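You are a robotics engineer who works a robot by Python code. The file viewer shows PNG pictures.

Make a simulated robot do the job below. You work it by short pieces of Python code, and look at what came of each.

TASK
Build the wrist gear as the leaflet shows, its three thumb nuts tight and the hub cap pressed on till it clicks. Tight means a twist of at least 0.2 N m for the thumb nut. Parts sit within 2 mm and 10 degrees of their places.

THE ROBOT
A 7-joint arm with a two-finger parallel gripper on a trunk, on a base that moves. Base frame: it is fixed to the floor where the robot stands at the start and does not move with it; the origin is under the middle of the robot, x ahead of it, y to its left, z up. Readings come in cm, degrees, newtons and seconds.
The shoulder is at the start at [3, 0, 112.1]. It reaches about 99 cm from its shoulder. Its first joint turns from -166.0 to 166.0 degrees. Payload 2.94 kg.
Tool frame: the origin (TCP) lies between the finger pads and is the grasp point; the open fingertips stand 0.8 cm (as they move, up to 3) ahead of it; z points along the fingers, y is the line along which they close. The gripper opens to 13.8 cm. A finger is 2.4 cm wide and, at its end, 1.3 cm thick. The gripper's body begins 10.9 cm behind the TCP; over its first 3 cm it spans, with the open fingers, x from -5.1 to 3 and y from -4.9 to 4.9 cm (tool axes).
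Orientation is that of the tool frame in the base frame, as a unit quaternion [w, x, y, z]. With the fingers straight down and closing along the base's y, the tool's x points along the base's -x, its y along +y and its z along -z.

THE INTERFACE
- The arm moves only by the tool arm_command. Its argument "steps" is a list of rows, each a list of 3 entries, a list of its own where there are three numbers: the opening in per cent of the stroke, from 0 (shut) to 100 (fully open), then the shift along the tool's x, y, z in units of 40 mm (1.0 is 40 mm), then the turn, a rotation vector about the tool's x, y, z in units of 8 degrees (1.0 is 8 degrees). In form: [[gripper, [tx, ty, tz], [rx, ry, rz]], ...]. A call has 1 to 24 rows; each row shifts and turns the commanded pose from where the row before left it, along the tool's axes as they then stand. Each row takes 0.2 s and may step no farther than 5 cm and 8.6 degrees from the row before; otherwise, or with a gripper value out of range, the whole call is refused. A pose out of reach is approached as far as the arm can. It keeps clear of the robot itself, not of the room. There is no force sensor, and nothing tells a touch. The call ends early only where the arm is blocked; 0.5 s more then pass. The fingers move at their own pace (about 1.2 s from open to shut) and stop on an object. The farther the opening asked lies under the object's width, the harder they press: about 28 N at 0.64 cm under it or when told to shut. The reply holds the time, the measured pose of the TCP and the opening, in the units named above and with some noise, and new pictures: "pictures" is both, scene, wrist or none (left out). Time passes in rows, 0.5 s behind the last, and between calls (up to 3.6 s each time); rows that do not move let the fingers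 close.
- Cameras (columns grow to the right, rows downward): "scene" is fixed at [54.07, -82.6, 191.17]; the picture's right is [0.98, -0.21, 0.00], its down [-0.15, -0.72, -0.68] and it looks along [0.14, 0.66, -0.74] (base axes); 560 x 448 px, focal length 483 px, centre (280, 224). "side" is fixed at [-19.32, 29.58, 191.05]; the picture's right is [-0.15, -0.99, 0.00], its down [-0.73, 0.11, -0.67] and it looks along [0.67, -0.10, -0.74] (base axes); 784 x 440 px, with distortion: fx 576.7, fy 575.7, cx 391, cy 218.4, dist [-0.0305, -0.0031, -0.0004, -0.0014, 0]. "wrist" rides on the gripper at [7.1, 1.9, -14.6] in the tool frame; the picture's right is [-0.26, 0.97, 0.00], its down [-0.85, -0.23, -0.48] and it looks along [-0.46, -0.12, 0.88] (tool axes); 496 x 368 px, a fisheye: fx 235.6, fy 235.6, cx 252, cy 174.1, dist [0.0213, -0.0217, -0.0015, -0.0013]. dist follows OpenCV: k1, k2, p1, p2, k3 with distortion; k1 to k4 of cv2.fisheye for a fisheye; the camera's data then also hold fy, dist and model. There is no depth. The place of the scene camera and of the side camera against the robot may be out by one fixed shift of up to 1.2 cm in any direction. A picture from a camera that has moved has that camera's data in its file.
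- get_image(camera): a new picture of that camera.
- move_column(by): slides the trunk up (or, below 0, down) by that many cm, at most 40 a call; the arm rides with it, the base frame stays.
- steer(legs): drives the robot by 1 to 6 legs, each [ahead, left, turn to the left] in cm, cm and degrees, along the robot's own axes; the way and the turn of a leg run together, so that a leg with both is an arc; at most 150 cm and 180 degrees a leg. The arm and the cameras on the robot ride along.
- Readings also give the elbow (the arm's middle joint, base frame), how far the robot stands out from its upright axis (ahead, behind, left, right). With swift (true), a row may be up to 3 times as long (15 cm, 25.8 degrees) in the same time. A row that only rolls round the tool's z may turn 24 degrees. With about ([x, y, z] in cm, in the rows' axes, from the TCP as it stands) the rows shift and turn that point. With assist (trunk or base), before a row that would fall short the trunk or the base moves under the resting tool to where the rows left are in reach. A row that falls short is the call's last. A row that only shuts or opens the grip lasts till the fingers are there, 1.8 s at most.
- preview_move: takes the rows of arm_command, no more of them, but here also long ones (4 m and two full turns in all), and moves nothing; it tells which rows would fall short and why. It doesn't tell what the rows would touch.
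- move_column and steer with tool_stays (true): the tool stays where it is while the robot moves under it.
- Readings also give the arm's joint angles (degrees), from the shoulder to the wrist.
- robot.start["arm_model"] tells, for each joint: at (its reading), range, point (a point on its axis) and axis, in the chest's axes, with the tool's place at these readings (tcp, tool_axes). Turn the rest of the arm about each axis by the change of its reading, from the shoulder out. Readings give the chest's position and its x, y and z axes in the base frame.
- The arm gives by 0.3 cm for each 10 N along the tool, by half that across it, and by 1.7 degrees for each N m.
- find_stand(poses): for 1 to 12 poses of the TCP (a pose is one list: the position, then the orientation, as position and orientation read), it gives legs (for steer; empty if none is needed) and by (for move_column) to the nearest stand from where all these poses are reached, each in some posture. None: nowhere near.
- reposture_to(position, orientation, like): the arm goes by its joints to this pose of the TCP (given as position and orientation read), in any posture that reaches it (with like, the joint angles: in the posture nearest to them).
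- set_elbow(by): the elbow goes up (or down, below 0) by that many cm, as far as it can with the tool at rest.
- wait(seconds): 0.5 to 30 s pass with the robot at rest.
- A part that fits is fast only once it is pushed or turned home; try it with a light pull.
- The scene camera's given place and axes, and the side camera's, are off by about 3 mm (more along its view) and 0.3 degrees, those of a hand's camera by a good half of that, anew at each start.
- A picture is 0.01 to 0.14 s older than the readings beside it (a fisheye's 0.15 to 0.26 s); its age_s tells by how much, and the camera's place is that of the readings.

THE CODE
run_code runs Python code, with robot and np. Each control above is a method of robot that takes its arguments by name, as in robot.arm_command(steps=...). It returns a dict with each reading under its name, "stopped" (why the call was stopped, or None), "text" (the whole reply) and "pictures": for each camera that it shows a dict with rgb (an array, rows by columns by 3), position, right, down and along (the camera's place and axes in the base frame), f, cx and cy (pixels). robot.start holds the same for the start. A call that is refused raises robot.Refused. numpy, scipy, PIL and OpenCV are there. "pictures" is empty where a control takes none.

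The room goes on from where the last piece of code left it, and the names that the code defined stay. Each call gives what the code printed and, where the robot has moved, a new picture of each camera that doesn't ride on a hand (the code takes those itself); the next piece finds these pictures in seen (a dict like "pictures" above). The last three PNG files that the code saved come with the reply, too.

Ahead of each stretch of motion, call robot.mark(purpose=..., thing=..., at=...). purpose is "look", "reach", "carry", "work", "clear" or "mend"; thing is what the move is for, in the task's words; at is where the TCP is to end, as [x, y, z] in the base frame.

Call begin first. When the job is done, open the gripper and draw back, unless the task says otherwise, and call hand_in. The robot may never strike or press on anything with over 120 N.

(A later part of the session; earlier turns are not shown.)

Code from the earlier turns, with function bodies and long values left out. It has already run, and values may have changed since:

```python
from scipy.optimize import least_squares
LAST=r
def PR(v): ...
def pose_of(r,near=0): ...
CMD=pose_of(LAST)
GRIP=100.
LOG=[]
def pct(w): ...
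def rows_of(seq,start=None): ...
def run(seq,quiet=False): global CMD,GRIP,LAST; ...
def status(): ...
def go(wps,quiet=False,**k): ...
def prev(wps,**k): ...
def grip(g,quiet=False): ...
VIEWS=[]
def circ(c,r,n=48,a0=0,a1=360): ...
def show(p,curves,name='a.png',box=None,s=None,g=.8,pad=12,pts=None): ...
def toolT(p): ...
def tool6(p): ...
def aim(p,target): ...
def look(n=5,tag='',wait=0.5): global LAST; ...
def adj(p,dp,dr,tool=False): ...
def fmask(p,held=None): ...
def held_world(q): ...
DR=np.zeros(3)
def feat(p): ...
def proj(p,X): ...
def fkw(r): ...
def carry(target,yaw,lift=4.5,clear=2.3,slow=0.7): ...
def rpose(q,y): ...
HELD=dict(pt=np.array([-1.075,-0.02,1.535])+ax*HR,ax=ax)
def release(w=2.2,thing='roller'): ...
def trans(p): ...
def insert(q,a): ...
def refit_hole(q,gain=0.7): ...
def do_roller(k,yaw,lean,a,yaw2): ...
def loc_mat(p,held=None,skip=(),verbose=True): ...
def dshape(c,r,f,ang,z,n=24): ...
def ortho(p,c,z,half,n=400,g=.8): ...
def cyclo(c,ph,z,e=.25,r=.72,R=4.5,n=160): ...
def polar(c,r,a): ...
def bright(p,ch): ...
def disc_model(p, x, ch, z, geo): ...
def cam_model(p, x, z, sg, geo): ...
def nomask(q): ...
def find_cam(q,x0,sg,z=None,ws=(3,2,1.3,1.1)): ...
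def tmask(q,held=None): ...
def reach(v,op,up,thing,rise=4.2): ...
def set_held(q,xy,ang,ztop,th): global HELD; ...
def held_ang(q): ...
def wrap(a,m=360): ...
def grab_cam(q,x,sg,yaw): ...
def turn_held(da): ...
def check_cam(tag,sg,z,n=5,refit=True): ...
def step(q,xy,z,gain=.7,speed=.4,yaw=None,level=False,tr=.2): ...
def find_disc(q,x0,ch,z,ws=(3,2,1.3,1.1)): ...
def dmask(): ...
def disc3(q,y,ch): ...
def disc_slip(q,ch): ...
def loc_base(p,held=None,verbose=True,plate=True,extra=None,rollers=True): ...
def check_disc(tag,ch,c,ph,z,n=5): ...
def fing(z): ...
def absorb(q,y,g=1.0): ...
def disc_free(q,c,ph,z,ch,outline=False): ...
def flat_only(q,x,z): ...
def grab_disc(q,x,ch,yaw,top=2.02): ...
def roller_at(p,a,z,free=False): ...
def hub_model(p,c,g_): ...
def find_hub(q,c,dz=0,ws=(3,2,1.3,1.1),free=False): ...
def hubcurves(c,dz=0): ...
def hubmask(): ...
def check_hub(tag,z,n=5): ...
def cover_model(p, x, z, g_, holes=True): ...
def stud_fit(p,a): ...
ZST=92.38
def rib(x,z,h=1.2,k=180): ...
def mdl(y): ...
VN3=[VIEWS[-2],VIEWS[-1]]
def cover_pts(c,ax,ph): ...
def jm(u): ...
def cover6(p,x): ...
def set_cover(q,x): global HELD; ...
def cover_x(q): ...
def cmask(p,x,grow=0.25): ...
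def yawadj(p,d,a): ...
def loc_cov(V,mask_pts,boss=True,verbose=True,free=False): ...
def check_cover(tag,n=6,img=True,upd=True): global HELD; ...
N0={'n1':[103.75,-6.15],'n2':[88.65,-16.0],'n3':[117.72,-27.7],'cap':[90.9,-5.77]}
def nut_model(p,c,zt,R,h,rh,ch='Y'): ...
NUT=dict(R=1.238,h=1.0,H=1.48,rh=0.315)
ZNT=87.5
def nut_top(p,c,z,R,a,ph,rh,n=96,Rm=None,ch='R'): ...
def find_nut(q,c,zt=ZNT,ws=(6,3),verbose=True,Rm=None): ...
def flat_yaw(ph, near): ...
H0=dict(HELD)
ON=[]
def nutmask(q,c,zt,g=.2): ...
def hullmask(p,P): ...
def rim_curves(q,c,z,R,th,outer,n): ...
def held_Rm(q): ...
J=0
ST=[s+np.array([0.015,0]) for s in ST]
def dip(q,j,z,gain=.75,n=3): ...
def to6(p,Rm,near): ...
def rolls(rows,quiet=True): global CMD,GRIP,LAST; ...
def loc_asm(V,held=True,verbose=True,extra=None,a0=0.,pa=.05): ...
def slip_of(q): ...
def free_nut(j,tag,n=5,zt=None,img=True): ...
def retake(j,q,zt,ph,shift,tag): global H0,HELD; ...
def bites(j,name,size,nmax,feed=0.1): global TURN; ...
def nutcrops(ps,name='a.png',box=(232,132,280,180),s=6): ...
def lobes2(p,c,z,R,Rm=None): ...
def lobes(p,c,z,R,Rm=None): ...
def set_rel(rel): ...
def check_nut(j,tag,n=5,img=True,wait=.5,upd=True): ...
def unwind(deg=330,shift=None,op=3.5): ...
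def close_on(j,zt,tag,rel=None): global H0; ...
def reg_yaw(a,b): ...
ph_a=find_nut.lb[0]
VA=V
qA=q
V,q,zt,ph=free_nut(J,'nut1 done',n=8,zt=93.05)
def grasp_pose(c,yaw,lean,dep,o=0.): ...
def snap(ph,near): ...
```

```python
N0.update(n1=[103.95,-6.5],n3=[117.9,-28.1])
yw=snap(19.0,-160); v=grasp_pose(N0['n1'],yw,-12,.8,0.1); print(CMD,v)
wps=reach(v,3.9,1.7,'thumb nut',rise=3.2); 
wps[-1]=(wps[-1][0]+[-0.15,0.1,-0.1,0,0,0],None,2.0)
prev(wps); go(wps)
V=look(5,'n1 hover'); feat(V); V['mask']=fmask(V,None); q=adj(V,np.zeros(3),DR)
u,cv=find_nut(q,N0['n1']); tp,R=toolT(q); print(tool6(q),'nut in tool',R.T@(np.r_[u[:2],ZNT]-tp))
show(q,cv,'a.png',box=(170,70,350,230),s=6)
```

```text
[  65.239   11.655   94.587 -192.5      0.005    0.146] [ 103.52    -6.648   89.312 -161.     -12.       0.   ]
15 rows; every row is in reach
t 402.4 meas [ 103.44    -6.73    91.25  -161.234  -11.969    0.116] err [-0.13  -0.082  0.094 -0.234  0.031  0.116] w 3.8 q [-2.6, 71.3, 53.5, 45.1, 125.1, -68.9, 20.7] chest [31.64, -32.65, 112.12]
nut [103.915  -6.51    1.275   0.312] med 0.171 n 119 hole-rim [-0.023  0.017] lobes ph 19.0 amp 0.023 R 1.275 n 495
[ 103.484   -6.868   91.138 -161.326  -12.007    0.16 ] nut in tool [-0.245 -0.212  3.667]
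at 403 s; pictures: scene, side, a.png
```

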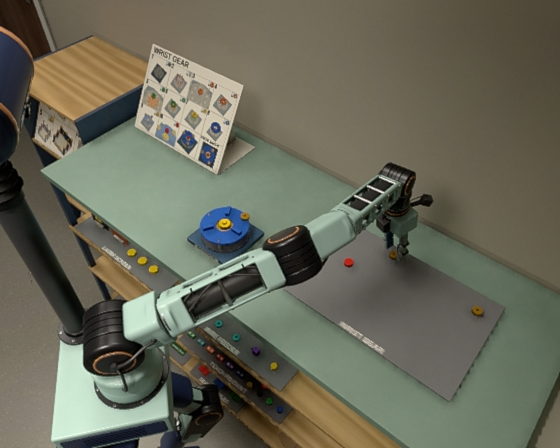

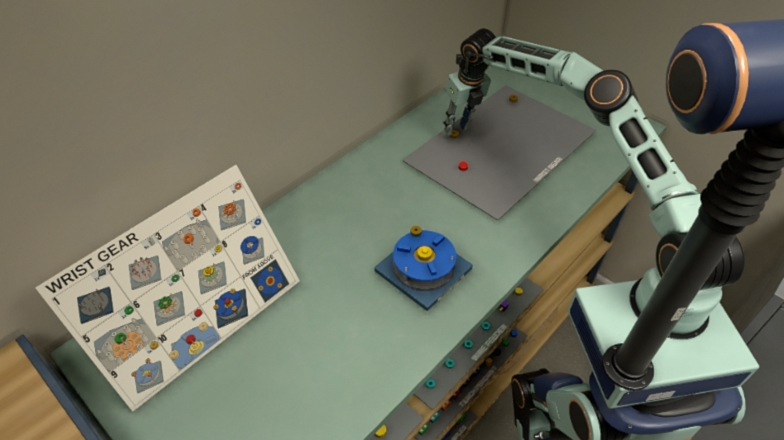

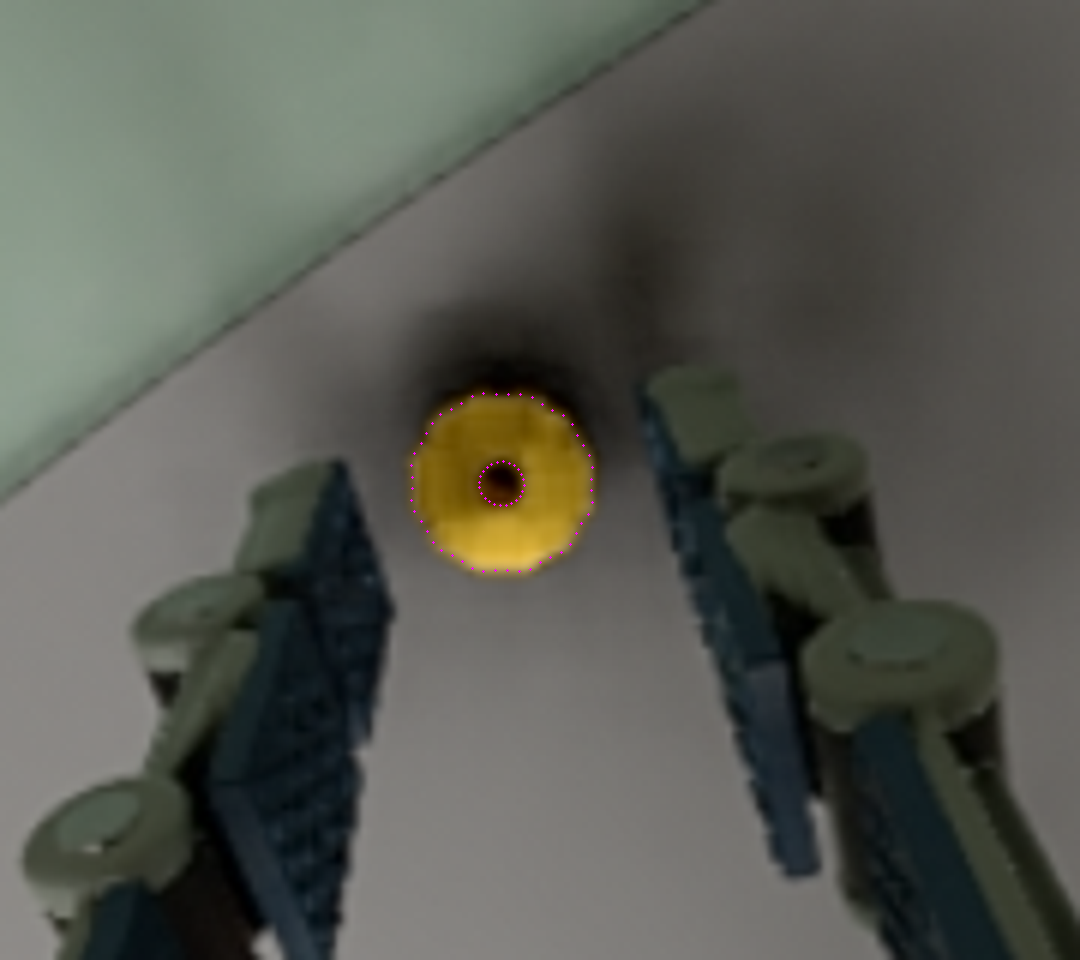

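```python
def take_nut(q,u,yw,lean,dep,o,tag):
    global H0
    v=grasp_pose(u,yw,lean,dep,o); t=aim(q,v); t[:2]+=0.5*trans(q)[:2]
    a=CMD.copy(); a[:2]=t[:2]; a[2]-=.5
    go([(a,None,0.6),(t,None,0.6)],blend=.4,quiet=True)
    V=look(4,tag+' low'); feat(V); V['mask']=fmask(V,None); q=adj(V,np.zeros(3),DR)
    u,cv=find_nut(q,u); err_=tool6(q)-grasp_pose(u,yw,lean,dep,o); print('pose error',err_)
    if np.abs(err_[:3]).max()>0.25: show(q,cv,'a.png',box=(190,90,330,210),s=8); raise RuntimeError('check')
    grip(pct(1.6),True)
    V=look(6,tag+' gripped'); feat(V); V['mask']=fmask(V,None); q=adj(V,np.zeros(3),DR)
    u,cv=find_nut(q,u,ws=(4,2)); print(tool6(q),LAST['gripper_width'],'read z',LAST['position'][2],fkw(LAST)[2])
    h=find_nut.h; c=(h[:2]+u[:2])/2
    set_held(q,c,find_nut.lb[0],ZNT,NUT['H']); H0=dict(HELD)
    show(q,cv,'a.png',box=(190,90,330,210),s=8); return V,q,u
V,q,u=take_nut(q,u,yw,-12,.8,.1,'n1')
```

```text
nut [103.91   -6.419   1.27    0.309] med 0.149 n 120 hole-rim [-0.003 -0.011] lobes ph 19.5 amp 0.022 R 1.275 n 520
pose error [ 0.045 -0.002  0.011  0.002 -0.149 -0.344]
nut [103.893  -6.385   1.272   0.317] med 0.199 n 75 hole-rim [-0.004 -0.001] lobes ph 19.4 amp 0.021 R 1.275 n 506
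[ 103.524   -6.569   89.323 -160.998  -12.146   -0.345] 2.51 read z 89.33 89.41891340513891
held {'pt': array([-0.291, -0.034,  3.286]), 'ax': array([-0.21 ,  0.006,  0.978]), 'dir': array([ 0.978, -0.006,  0.21 ]), 'th': 1.45}
at 406 s; pictures: scene, side, a.png
```

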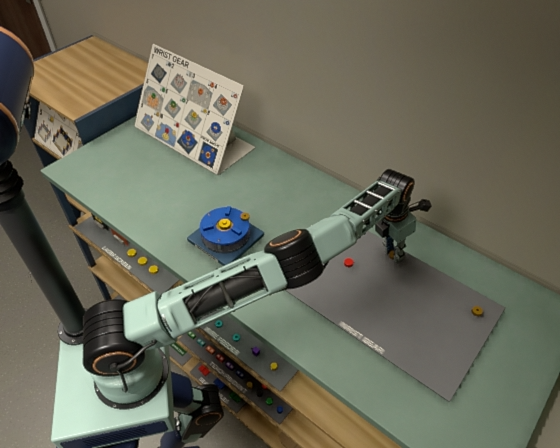

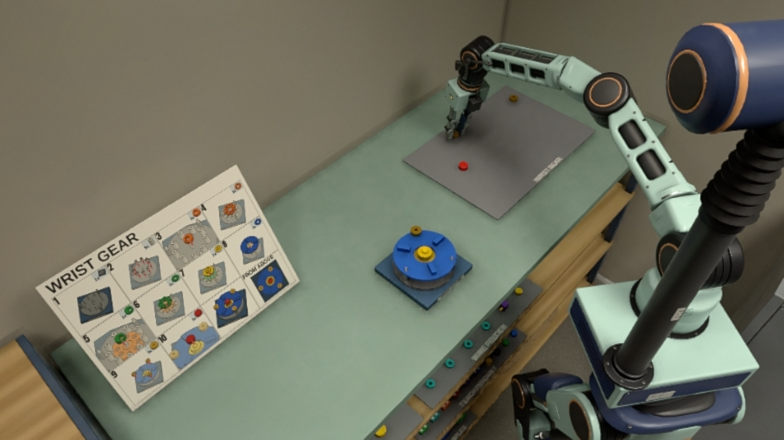

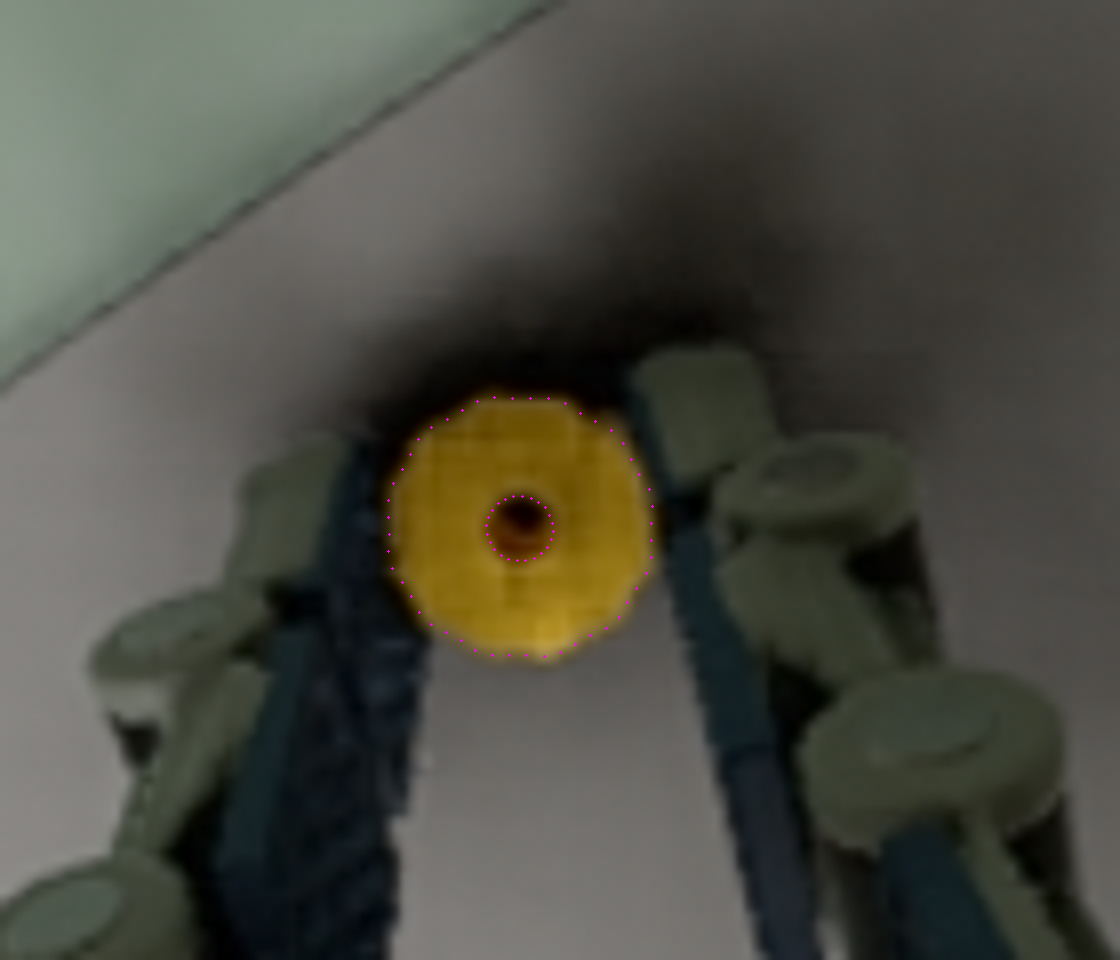

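```python
def nominal(target,yaw):
    ax=HELD['ax']/np.linalg.norm(HELD['ax'])
    s=least_squares(lambda s:(PR([0,0,0,yaw,s[0],s[1]])@ax)[:2],[CMD[4],0.]).x
    v=np.array([0,0,0,yaw,*s]); Rm=PR(v); v[:3]=np.array(target)-Rm@HELD['pt']
    v[:2]-=np.array([0.01,0.14])+(Rm@[0.10,0.05,0])[:2]; v[2]-=0.05
    return v
J=1; tgt=[*ST[J],ZST+0.55]; yp=-50
wps=carry(tgt,yp,lift=4.0); print(wps[-1]); prev(wps)
def cone(q,j,deg,dz=0.,step_=8.,xy=None):
    """turn the held nut clockwise about its own plumb axis"""
    n=int(np.ceil(deg/step_))+1; s=np.r_[0.5,np.ones(n-2),0.5]; s=np.cumsum(s)/s.sum()
    piv=HELD['pt']+[0.10,0.05,0]; c0=CMD[:3]+PR(CMD)@piv; seq=[]
    for f_ in s:
        v=CMD.copy(); v[3]-=deg*f_; v[:3]=c0-PR(v)@piv+[0,0,dz*f_]
        if xy is not None: v[:2]+=np.array(xy)*min(1,f_*3)
        seq.append((v,GRIP))
    return seq
robot.mark(purpose='carry',thing='thumb nut',at=[*map(float,wps[-1][0][:2]),95.2])
go(wps)
V,q=check_nut(J,'nut2 hover')
```

```text
(array([ 55.713,  15.191,  96.153, -50.   , -12.146,  -0.345]), None, 0.7)
21 rows; every row is in reach
t 410.3 meas [ 55.62   15.39   96.07  -49.783 -12.293  -0.516] err [-0.093  0.199 -0.083  0.217 -0.147 -0.171] w 2.51 q [-10.5, 61.2, 80.4, 99.1, 123.9, -66.4, -27.8] chest [31.68, -32.44, 112.01]
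nut2 hover: dxy [-0.109  0.176] z 92.943 tilt [-0.1  0.1] | hole shift [-0.001  0.02 ] slip -1.0 amp 0.016 | off [ 0.12 -0.42 -0.06  0.21] base-yaw -0.28 fit 0.08 w 2.51 q7 -27.7
at 411 s; pictures: scene, side, a.png
```

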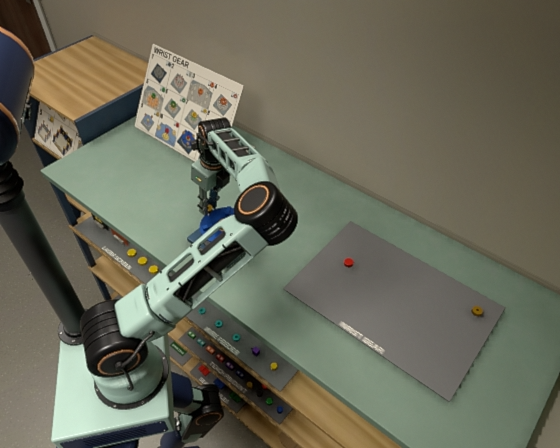

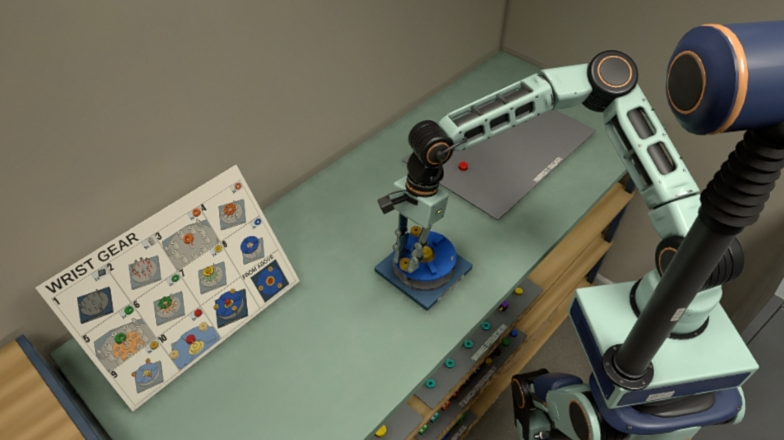

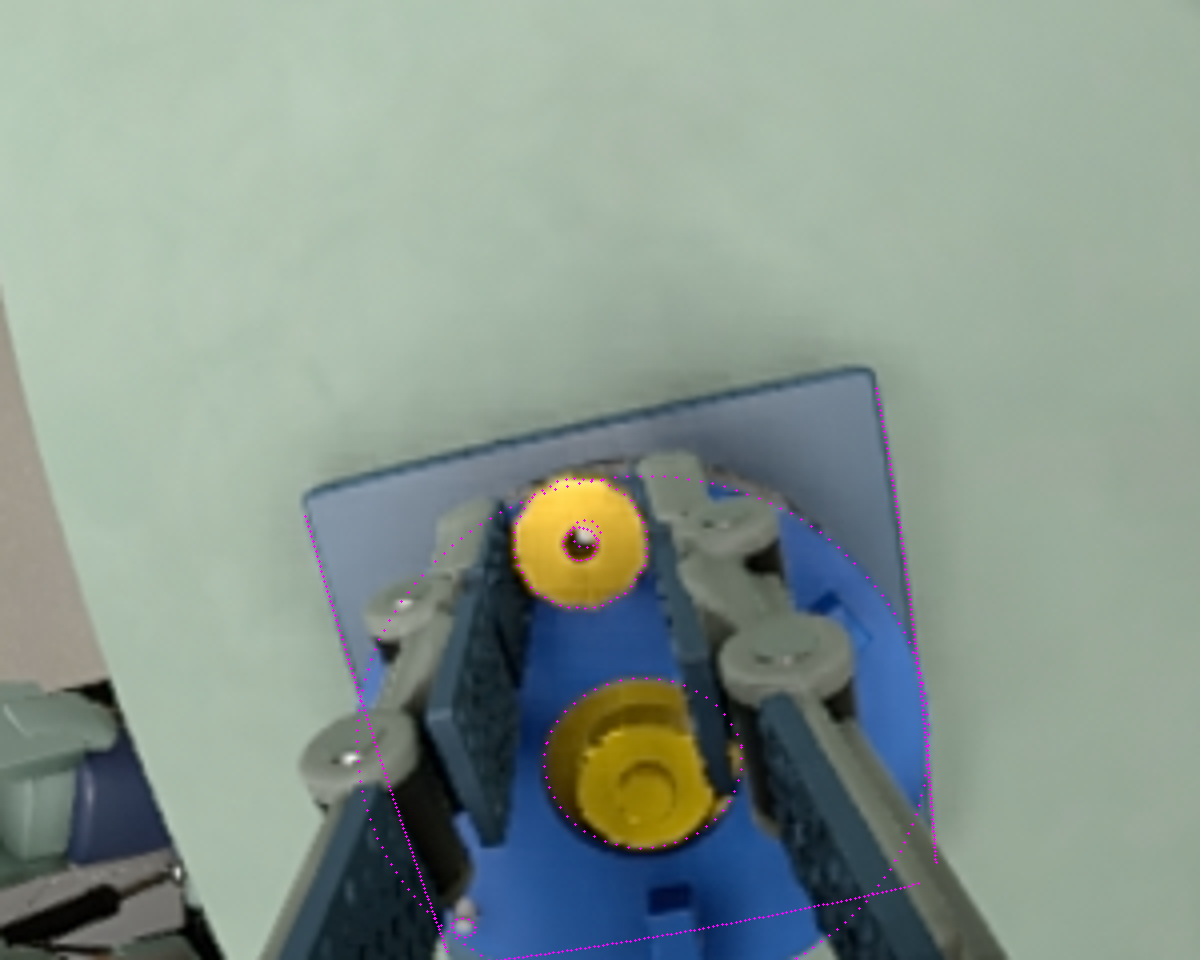

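```python
def zoom(q,j,name='b.png'):
    c,ax=held_world(q); top=c-ax*HELD['th']
    uv=proj(q,top[None])[0].astype(int)
    show(q,[circ([*ST[j],ZST],.2,14)[0],circ(top,.32,20)[0]],name,box=(uv[0]-20,uv[1]-20,uv[0]+20,uv[1]+20),s=16,g=1.0)
step(q,ST[J],92.66,gain=.85,speed=.35,level=False,tr=.2)
V,q=check_nut(J,'nut2 92.65',img=False); zoom(q,J)
```

```text
nut2 92.65: dxy [-0.062  0.11 ] z 92.763 tilt [-0.1  0.1] | hole shift [-0.012  0.003] slip -0.2 amp 0.018 | off [ 0.17 -0.46 -0.17  0.12] base-yaw -0.11 fit 0.10 w 2.51 q7 -27.7
at 412 s; pictures: scene, side, b.png
```

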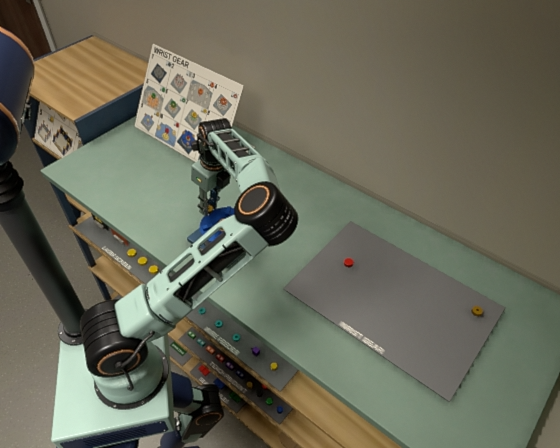

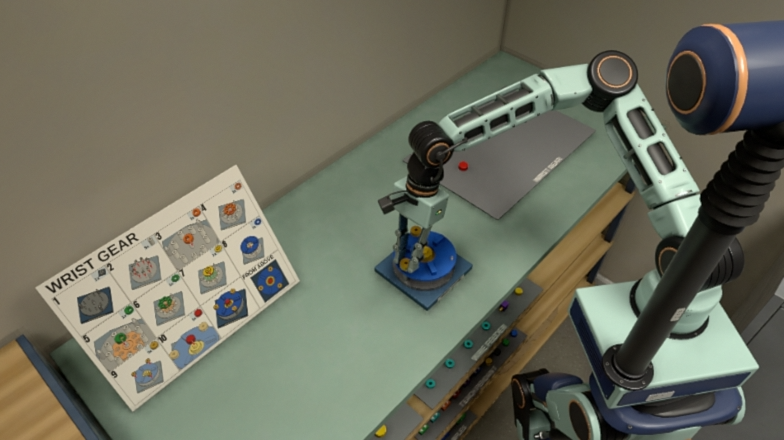

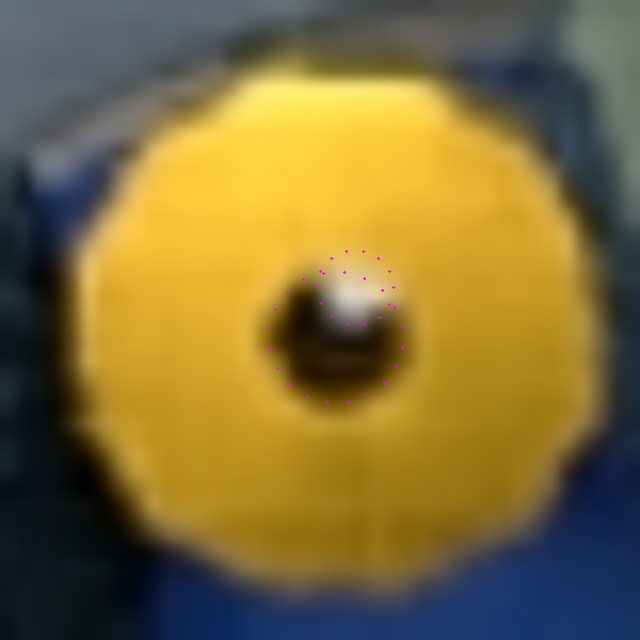

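```python
dip(q,J,91.98,gain=.85,n=4)
V,q=check_nut(J,'nut2 dip',img=False); zoom(q,J)
```

```text
nut2 dip: dxy [0.    0.028] z 92.092 tilt [-0.2  0.2] | hole shift [0.033 0.018] slip 0.4 amp 0.017 | off [ 0.16 -0.46 -0.28  0.09] base-yaw -0.11 fit 0.09 w 2.51 q7 -27.8
at 414 s; pictures: scene, side, b.png
```

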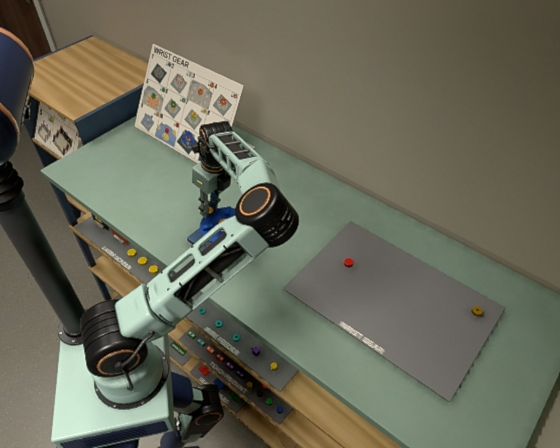

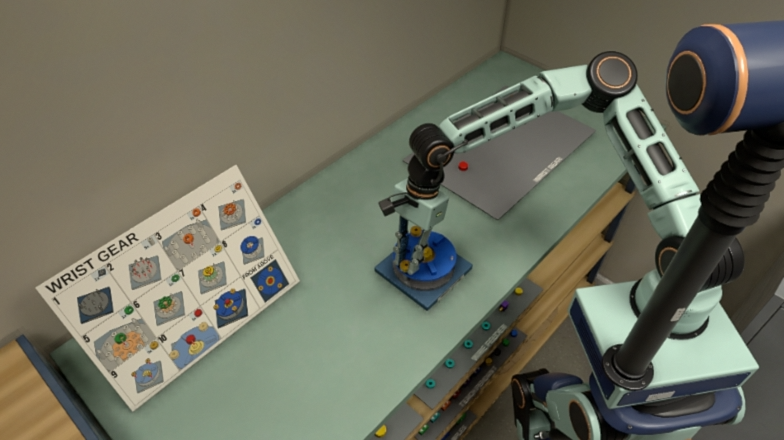

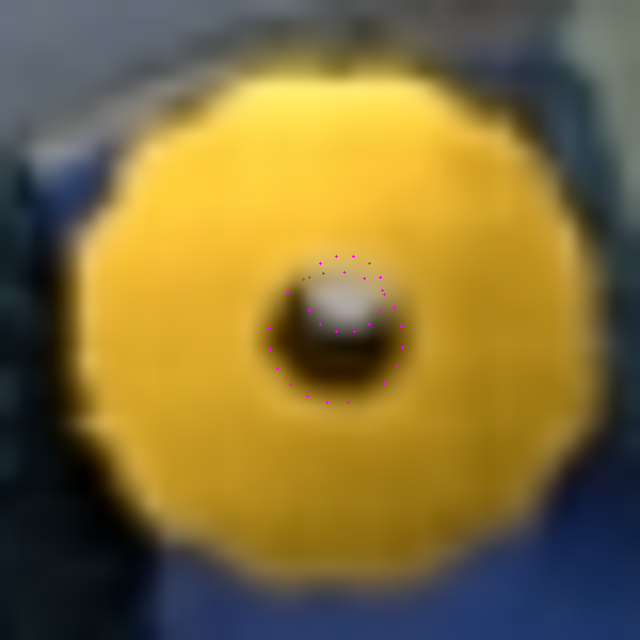

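```python
seq=cone(q,J,180,dz=-0.12,xy=[-0.03,0.06]); print(len(seq),robot.preview_move(steps=rows_of(seq))['text'][:200])
robot.mark(purpose='work',thing='thumb nut',at=[*map(float,seq[-1][0][:3])])
run(seq); TURN=180
V,q=check_nut(J,'nut2 -180'); zoom(q,J)
```

```text
24 every row is in reach
t 419.0 meas [  55.25    15.87    95.21  -230.159  -11.729   -0.674] err [ 0.068  0.049  0.243 -0.159  0.417 -0.329] w 2.51 q [-46.1, 42.7, 38.9, 87.7, 142.6, -69.3, 146.3] chest [31.53, -32.4, 112.03]
nut2 -180: dxy [-0.014  0.018] z 92.023 tilt [-0.1  0.5] | hole shift [0.002 0.012] slip 0.4 amp 0.019 | off [ 0.09 -0.16 -0.33  0.33] base-yaw 0.03 fit 0.14 w 2.51 q7 146.4
at 419 s; pictures: scene, side, a.png, b.png
```

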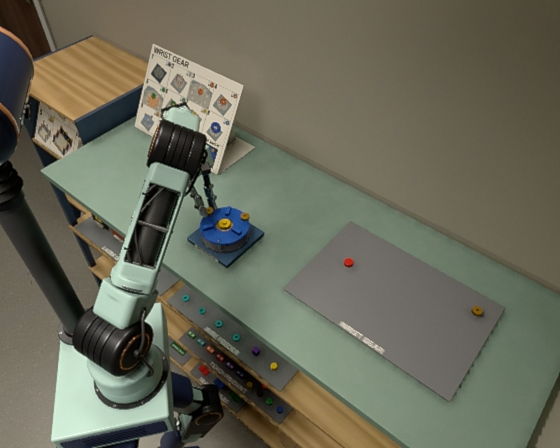

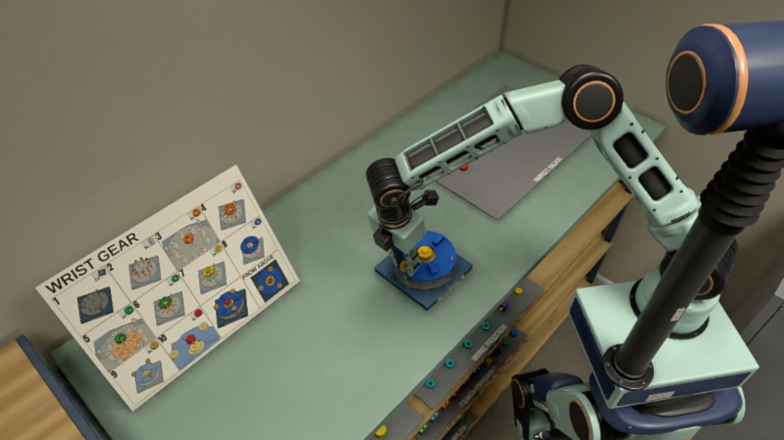

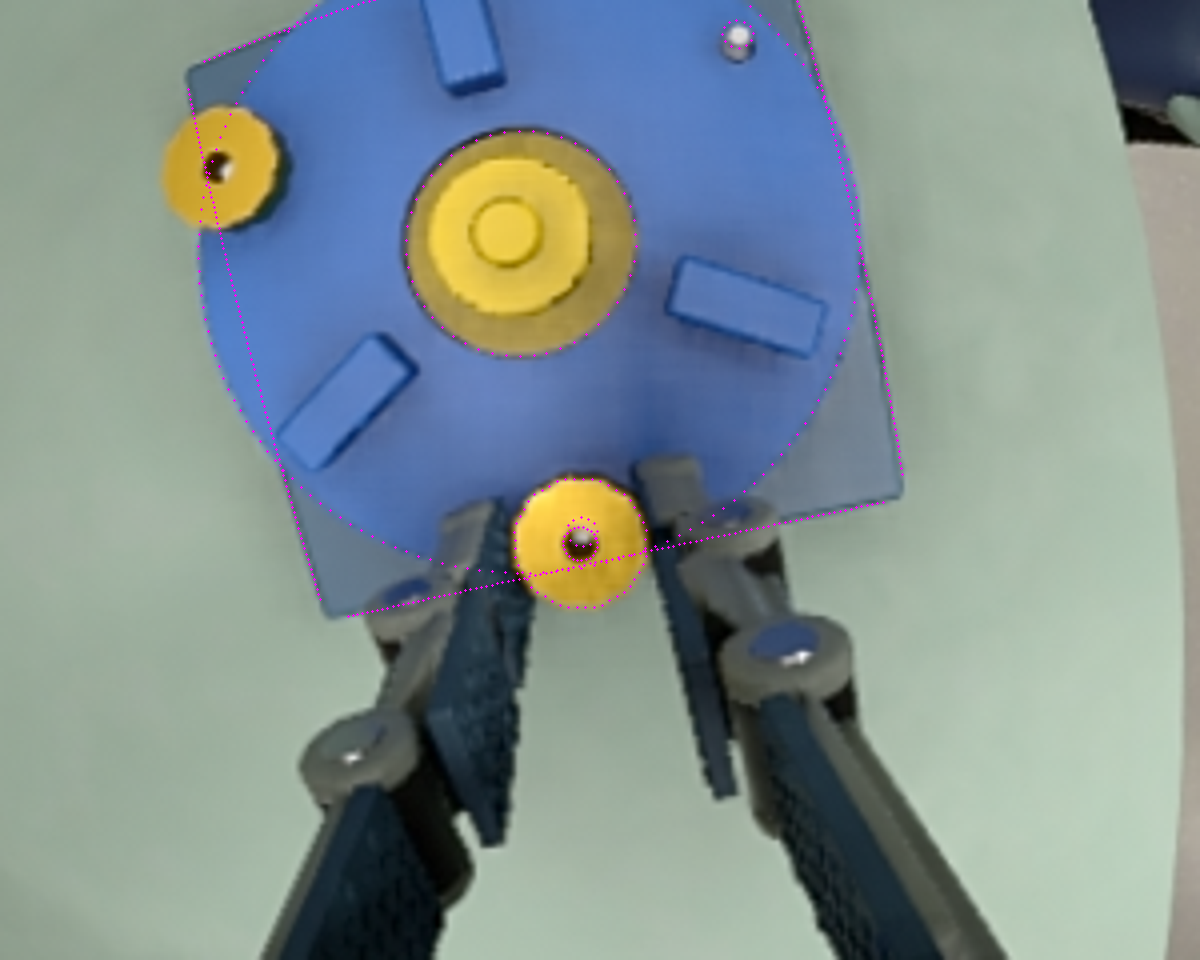

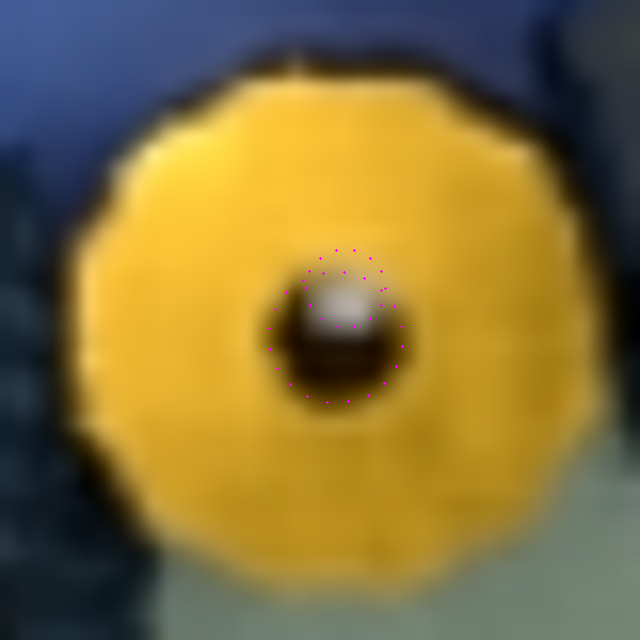

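```python
print([j_['range'] for j_ in robot.start['arm_model']['joints']] if 'joints' in robot.start['arm_model'] else robot.start['arm_model'])
def upright(j,ztop,yaw_to,op=3.7):
    """open, swing the hand plumb about the nut, and wind back"""
    global CMD,LAST
    grip(pct(op),True)
    tgt=np.r_[ST[j]+[0.01,-0.16],ztop+1.72-0.08]
    n=int(np.ceil(abs(CMD[4])/6.5))+1; piv=np.array([0,0,2.2]); p0=CMD[:3]+PR(CMD)@piv; p1=tgt-[0,0,2.2]; seq=[]
    s=np.r_[0.6,np.ones(n-1)]; s=np.cumsum(s)/s.sum()
    for i,f_ in enumerate(s):
        v=CMD.copy(); v[3]+=5*(i+1); v[4:]*=1-f_; v[:3]=p0+(p1-p0)*f_-PR(v)@piv; seq.append(v)
    rest=yaw_to-seq[-1][3]; m=int(np.ceil((rest-26)/23.5))
    steps=rows_of([(v,GRIP) for v in seq])+[[float(GRIP),[0,0,0],[0,0,float(-a/8)]] for a in [14]+[(rest-26)/m]*m+[12]]
    print(len(steps),robot.preview_move(steps=steps)['text'][:200])
    LAST=robot.arm_command(steps=steps); CMD=seq[-1].copy(); CMD[3]=yaw_to; LOG.append((CMD.copy(),GRIP,{k:v for k,v in LAST.items() if k!='pictures'}))
    if LAST['stopped']: print(LAST['text']); raise RuntimeError('stopped')
    status()
robot.mark(purpose='work',thing='thumb nut',at=[*map(float,ST[J]),95.1])
upright(J,93.45,85)
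V,q,zt,ph=free_nut(J,'nut2 upright',zt=93.4)
```

```text
{'at': [10.68, -11.48, -35.37, 114.09, -6.8, 75.37, -43.8], 'range': [[-164.0, 164.0], [-84.0, 118.0], [-147.0, 147.0], [2.0, 147.0], [-164.0, 164.0], [-115.0, 115.0], [-172.0, 172.0]], 'point': [[3.0, 0.0, -14.0], [3.0, 0.0, 0.0], [0.89, 0.4, 10.58], [-1.72, -1.13, 35.83], [6.44, -9.51, 36.3], [23.07, -25.45, 30.31], [23.08, -25.45, 23.31]], 'axis': [[0.0, 0.0, -1.0], [0.1853, 0.9827, 0.0], [-0.1956, 0.0369, 0.98], [0.7086, 0.6962, 0.1152], [0.6988, -0.6696, -0.2518], [0.692, 0.7219, 0.0006], [0.0011, -0.0001, -1.0]], 'slides': [False, False, False, False, False, False, False], 'tcp': [23.1, -25.45, 3.11], 'tool_axes': [[-1.0, -0.0002, -0.0011], [-0.0002, 1.0, -0.0001], [0.0011, -0.0001, -1.0]]}
17 every row is in reach
t 423.9 meas [55.34  15.51  95.02  85.056  0.317  0.176] err [-0.067 -0.045 -0.07   0.056  0.317  0.176] w 3.63 q [-18.6, 73.4, 89.4, 94.4, 106.6, -87.9, -152.1] chest [31.56, -32.42, 112.05]
loc_asm [ 0.187 -0.111  0.182  0.086] med 0.097 n 297 [157, 100, 40]
nut2 upright: top 93.441 R 1.285 dxy [-0.009  0.005] phase 9.8 amp 0.023 | in tool [-0.076 -0.133  1.632] flat-off -0.1 | off [ 0.146 -0.088  0.017  0.135 -0.276 -0.135] q7 -151.9
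at 424 s; pictures: scene, side, a.png
```

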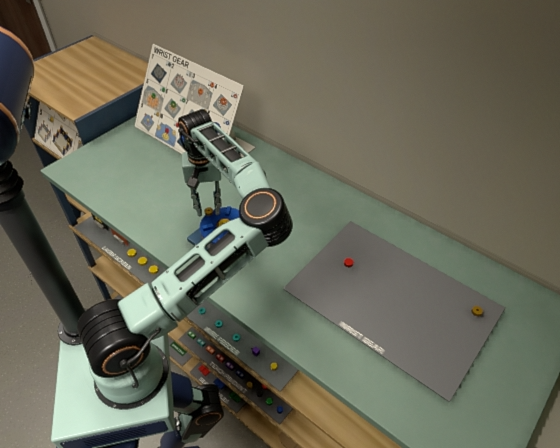

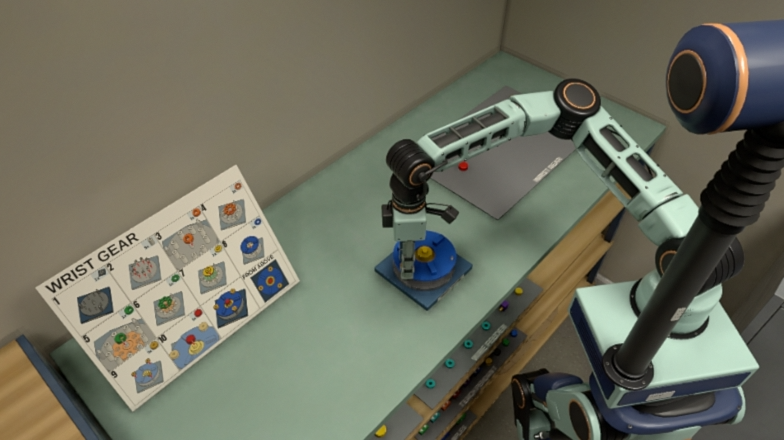

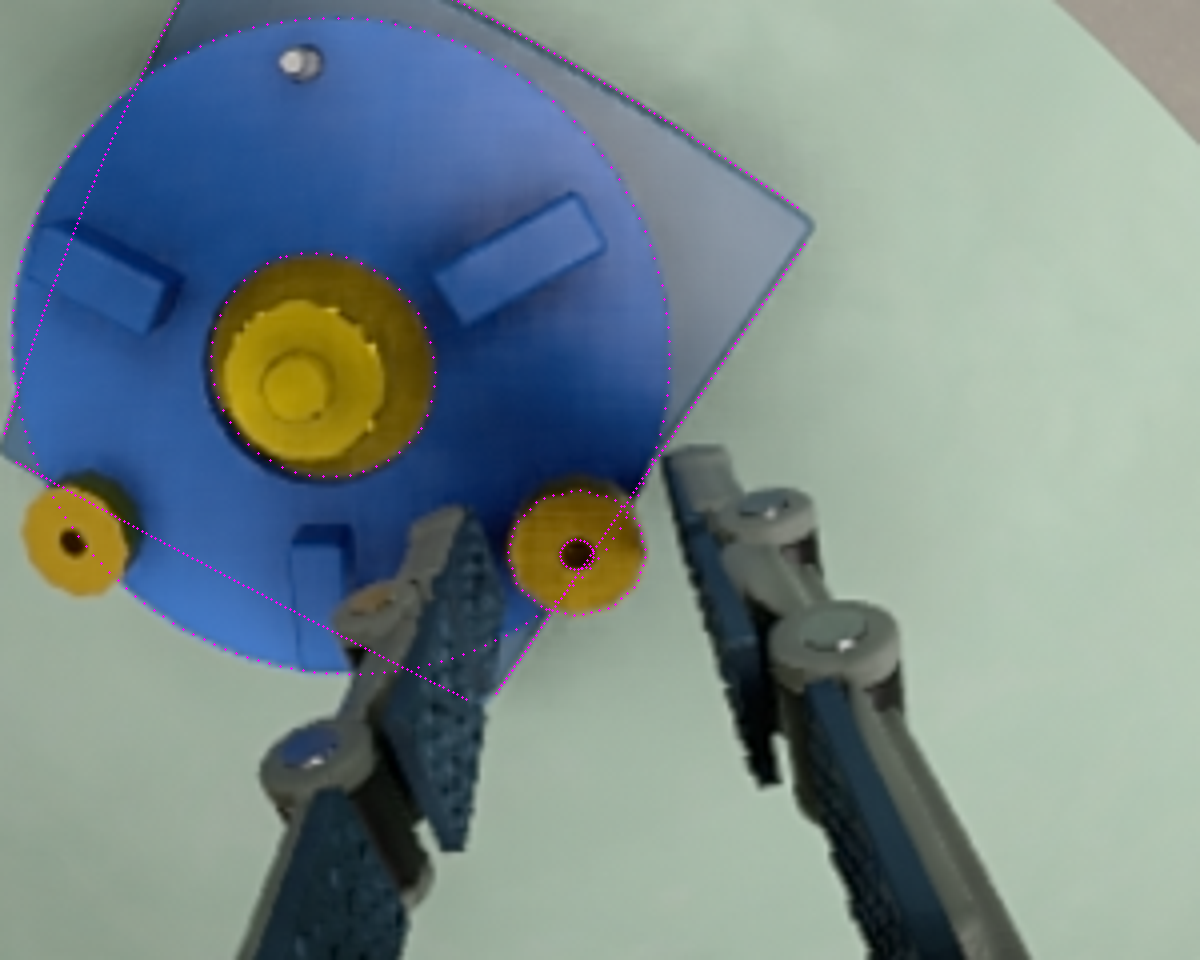

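```python
def stroke(deg,dz):
    global TURN
    n=int(np.ceil((deg-7-14-12)/23.5))
    rolls([(7,[0,0,dz],None),(14,None,None)]+[((deg-33)/n,None,None)]*n+[(12,None,None)]); TURN+=deg
V,q=close_on(J,93.42,'nut2 take1')
stroke(335,-0.2); V,q=check_nut(J,'nut2 -%d'%TURN)
```

```text
held {'pt': array([-0.074, -0.03 ,  3.085]), 'ax': array([0.005, 0.001, 1.   ]), 'dir': array([-0.255, -0.967,  0.002]), 'th': 1.45}
nut2 take1 phase 9.5 rel 14.8 amp 0.025 dxy [-0.023  0.006] off [ 0.073 -0.082  0.036  0.278 -0.263  0.04 ] w 2.59 q7 -151.8
nut2 -515: dxy [-0.007 -0.012] z 91.874 tilt [0. 0.] | hole shift [-0.003  0.004] slip -0.3 amp 0.023 | off [ 0.02 -0.05 -0.07  0.48] base-yaw 0.02 fit 0.13 w 2.59 q7 158.6
at 430 s; pictures: scene, side, a.png
```

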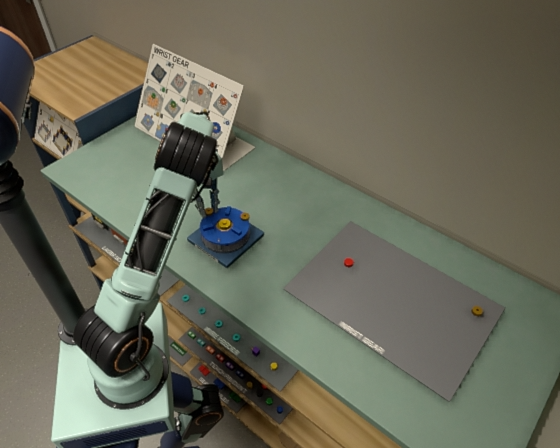

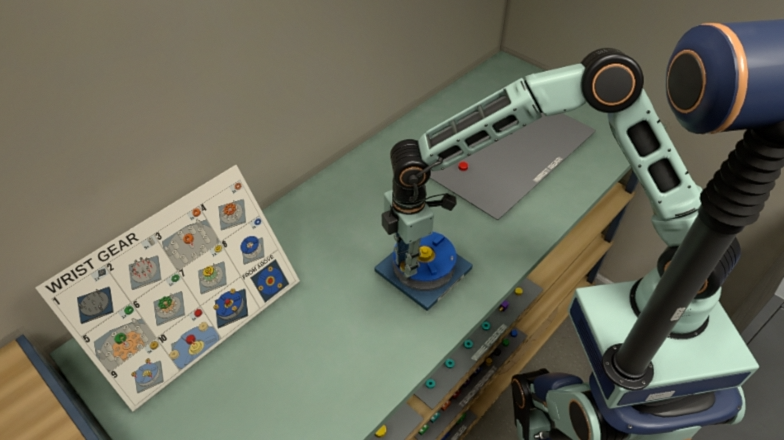

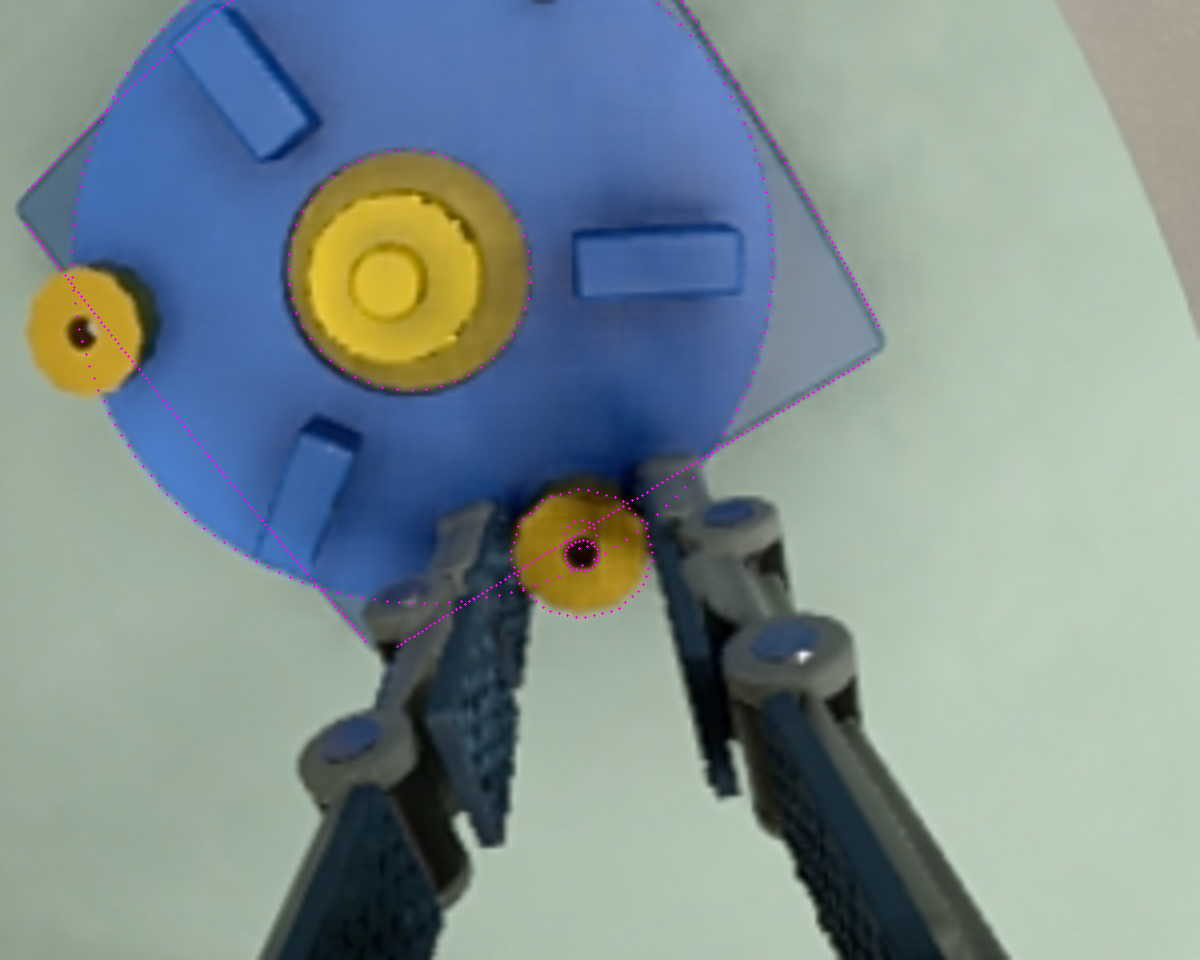

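```python
for k in range(2):
    zt=held_world(q)[0][2]+NUT['H']
    unwind(345,[0,0,0.03]); V,q=close_on(J,zt,'nut2 take%d'%(k+2))
    deg=min(350,(165-LAST['joint angles'][6])/0.93); stroke(deg,-0.125); V,q=check_nut(J,'nut2 -%d'%TURN)
    if abs(slip_of(q))>3.5: print('slip'); break
```

```text
held {'pt': array([-0.083, -0.022,  3.113]), 'ax': array([0.005, 0.007, 1.   ]), 'dir': array([-0.012, -1.   ,  0.007]), 'th': 1.45}
nut2 take2 phase 5.5 rel 0.7 amp 0.016 dxy [-0.018  0.006] off [ 0.063 -0.066 -0.067  0.198 -0.259  0.387] w 2.55 q7 -161.2
nut2 -865: dxy [-0.021 -0.   ] z 91.757 tilt [-0.4 -0.3] | hole shift [-0.     0.004] slip -1.1 amp 0.014 | off [ 0.03 -0.07 -0.08  0.46] base-yaw 0.08 fit 0.11 w 2.55 q7 163.6
held {'pt': array([-0.097, -0.033,  3.135]), 'ax': array([ 0.   , -0.005,  1.   ]), 'dir': array([-0.261, -0.965, -0.004]), 'th': 1.45}
nut2 take3 phase 15.0 rel 15.1 amp 0.026 dxy [-0.01   0.029] off [ 0.038 -0.09  -0.067  0.101 -0.025 -0.272] w 2.61 q7 -156.9
nut2 -1211: dxy [-0.014  0.024] z 91.649 tilt [0.3 0.2] | hole shift [-0.004 -0.006] slip 0.1 amp 0.020 | off [ 0.03 -0.08 -0.08  0.62] base-yaw 0.06 fit 0.11 w 2.61 q7 165.1
at 450 s; pictures: scene, side, a.png
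```

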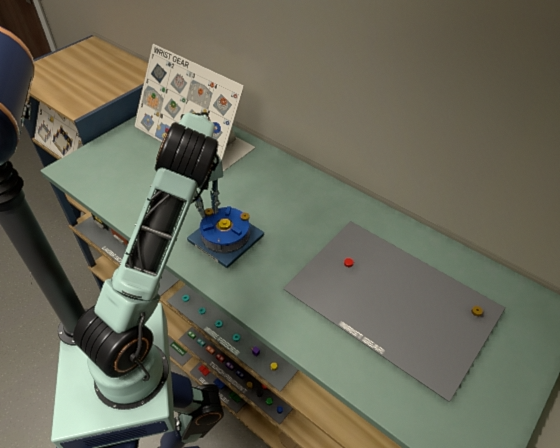

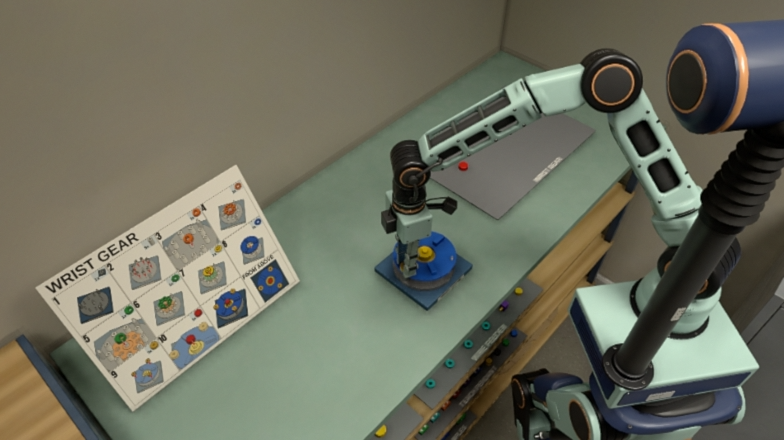

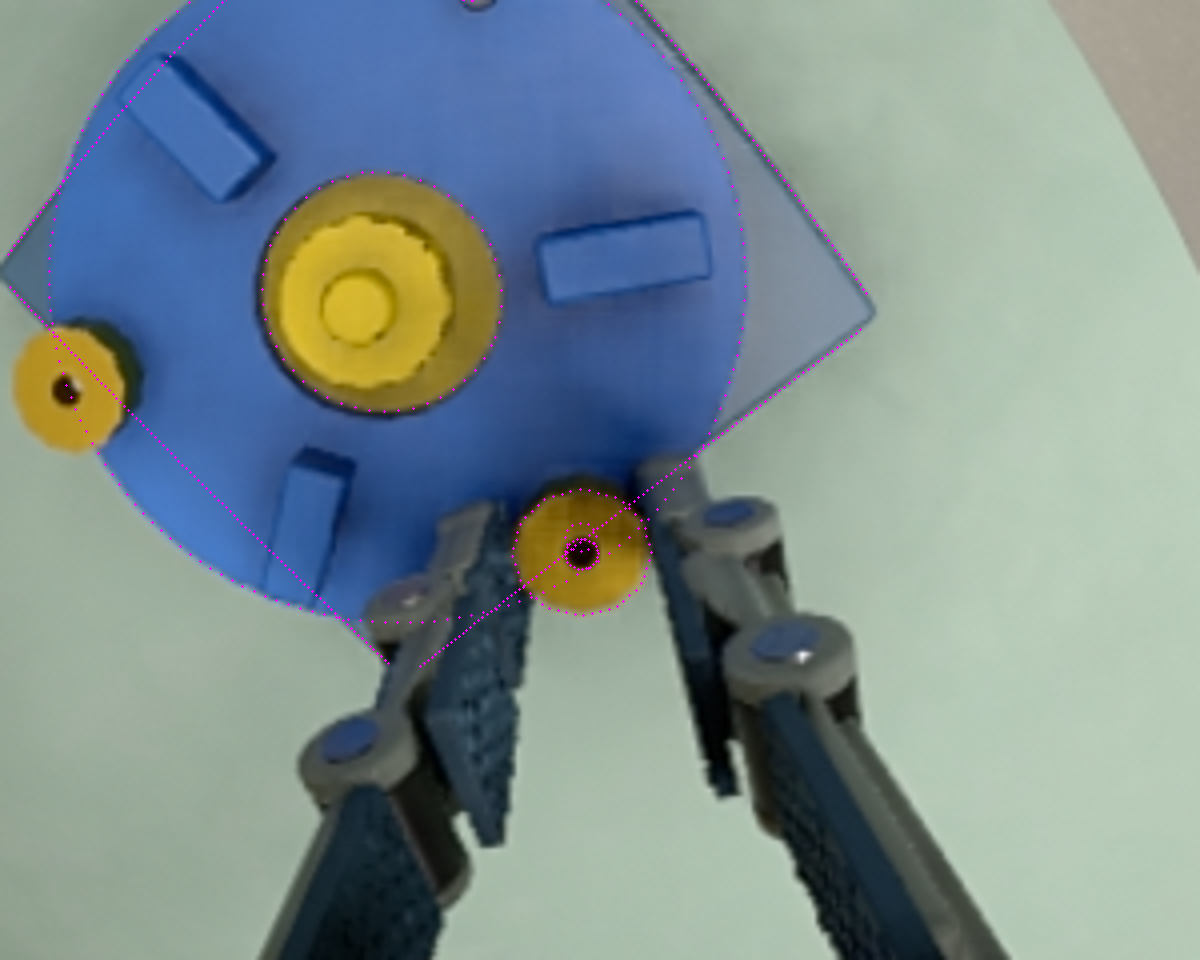

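```python
def bites(j,name,sizes,feed=0.1):
    global TURN
    w0=LAST['gripper_width']
    for size in sizes:
        room=(167-LAST['joint angles'][6])/0.93
        if room<12: print('wrist at its end'); return 'end'
        a=min(size,room); n=int(np.ceil((a-7)/22))
        rolls([(7,[0,0,-feed*a/360],None)]+[((a-7)/n,None,None)]*n); TURN+=a
        V,q=check_nut(j,'%s -%d'%(name,TURN),n=4,wait=0.5); bites.q=q; bites.V=V
        if abs(slip_of(q))>3.5 or abs(loc_asm.d[3])>0.9 or abs(LAST['gripper_width']-w0)>0.035 or (CMD-tool6(q))[3]<-0.15: print('stop'); return 'stop'
    return 'more'
zt=held_world(q)[0][2]+NUT['H']
unwind(345,[0,0,0.03]); V,q=close_on(J,zt,'nut2 take4')
print(bites(J,'nut2',[105,75,45,45,45,45]))
```

```text
held {'pt': array([-0.192, -0.039,  3.114]), 'ax': array([ 0.003, -0.002,  1.   ]), 'dir': array([-0.517, -0.856, -0.   ]), 'th': 1.45}
nut2 take4 phase 29.9 rel 1.1 amp 0.013 dxy [0.003 0.04 ] off [ 0.043  0.002 -0.032  0.114 -0.199 -0.138] w 2.53 q7 -155.5
nut2 -1316: dxy [0.002 0.05 ] z 91.629 tilt [-0.3 -0.3] | hole shift [0.007 0.004] slip -0.4 amp 0.020 | off [ 0.18 -0.31 -0.04  0.3 ] base-yaw 0.14 fit 0.11 w 2.53 q7 -53.2
nut2 -1391: dxy [0.009 0.018] z 91.599 tilt [-0.4  0.5] | hole shift [ 0.009 -0.005] slip -1.7 amp 0.021 | off [-0.06 -0.35 -0.03  0.48] base-yaw 0.05 fit 0.08 w 2.53 q7 17.5
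nut2 -1436: dxy [0.001 0.001] z 91.559 tilt [-0.   0.4] | hole shift [ 0.01  -0.003] slip -1.4 amp 0.021 | off [-0.16 -0.26 -0.01  0.53] base-yaw 0.10 fit 0.08 w 2.53 q7 59.3
nut2 -1481: dxy [-0.165  0.016] z 91.602 tilt [ 0.2 -0.2] | hole shift [0.194 0.015] slip -13.5 amp 0.024 | off [-0.01 -0.15 -0.06  0.15] base-yaw 0.14 fit 0.10 w 2.60 q7 99.3
stop
stop
at 463 s; pictures: scene, side, a.png
```

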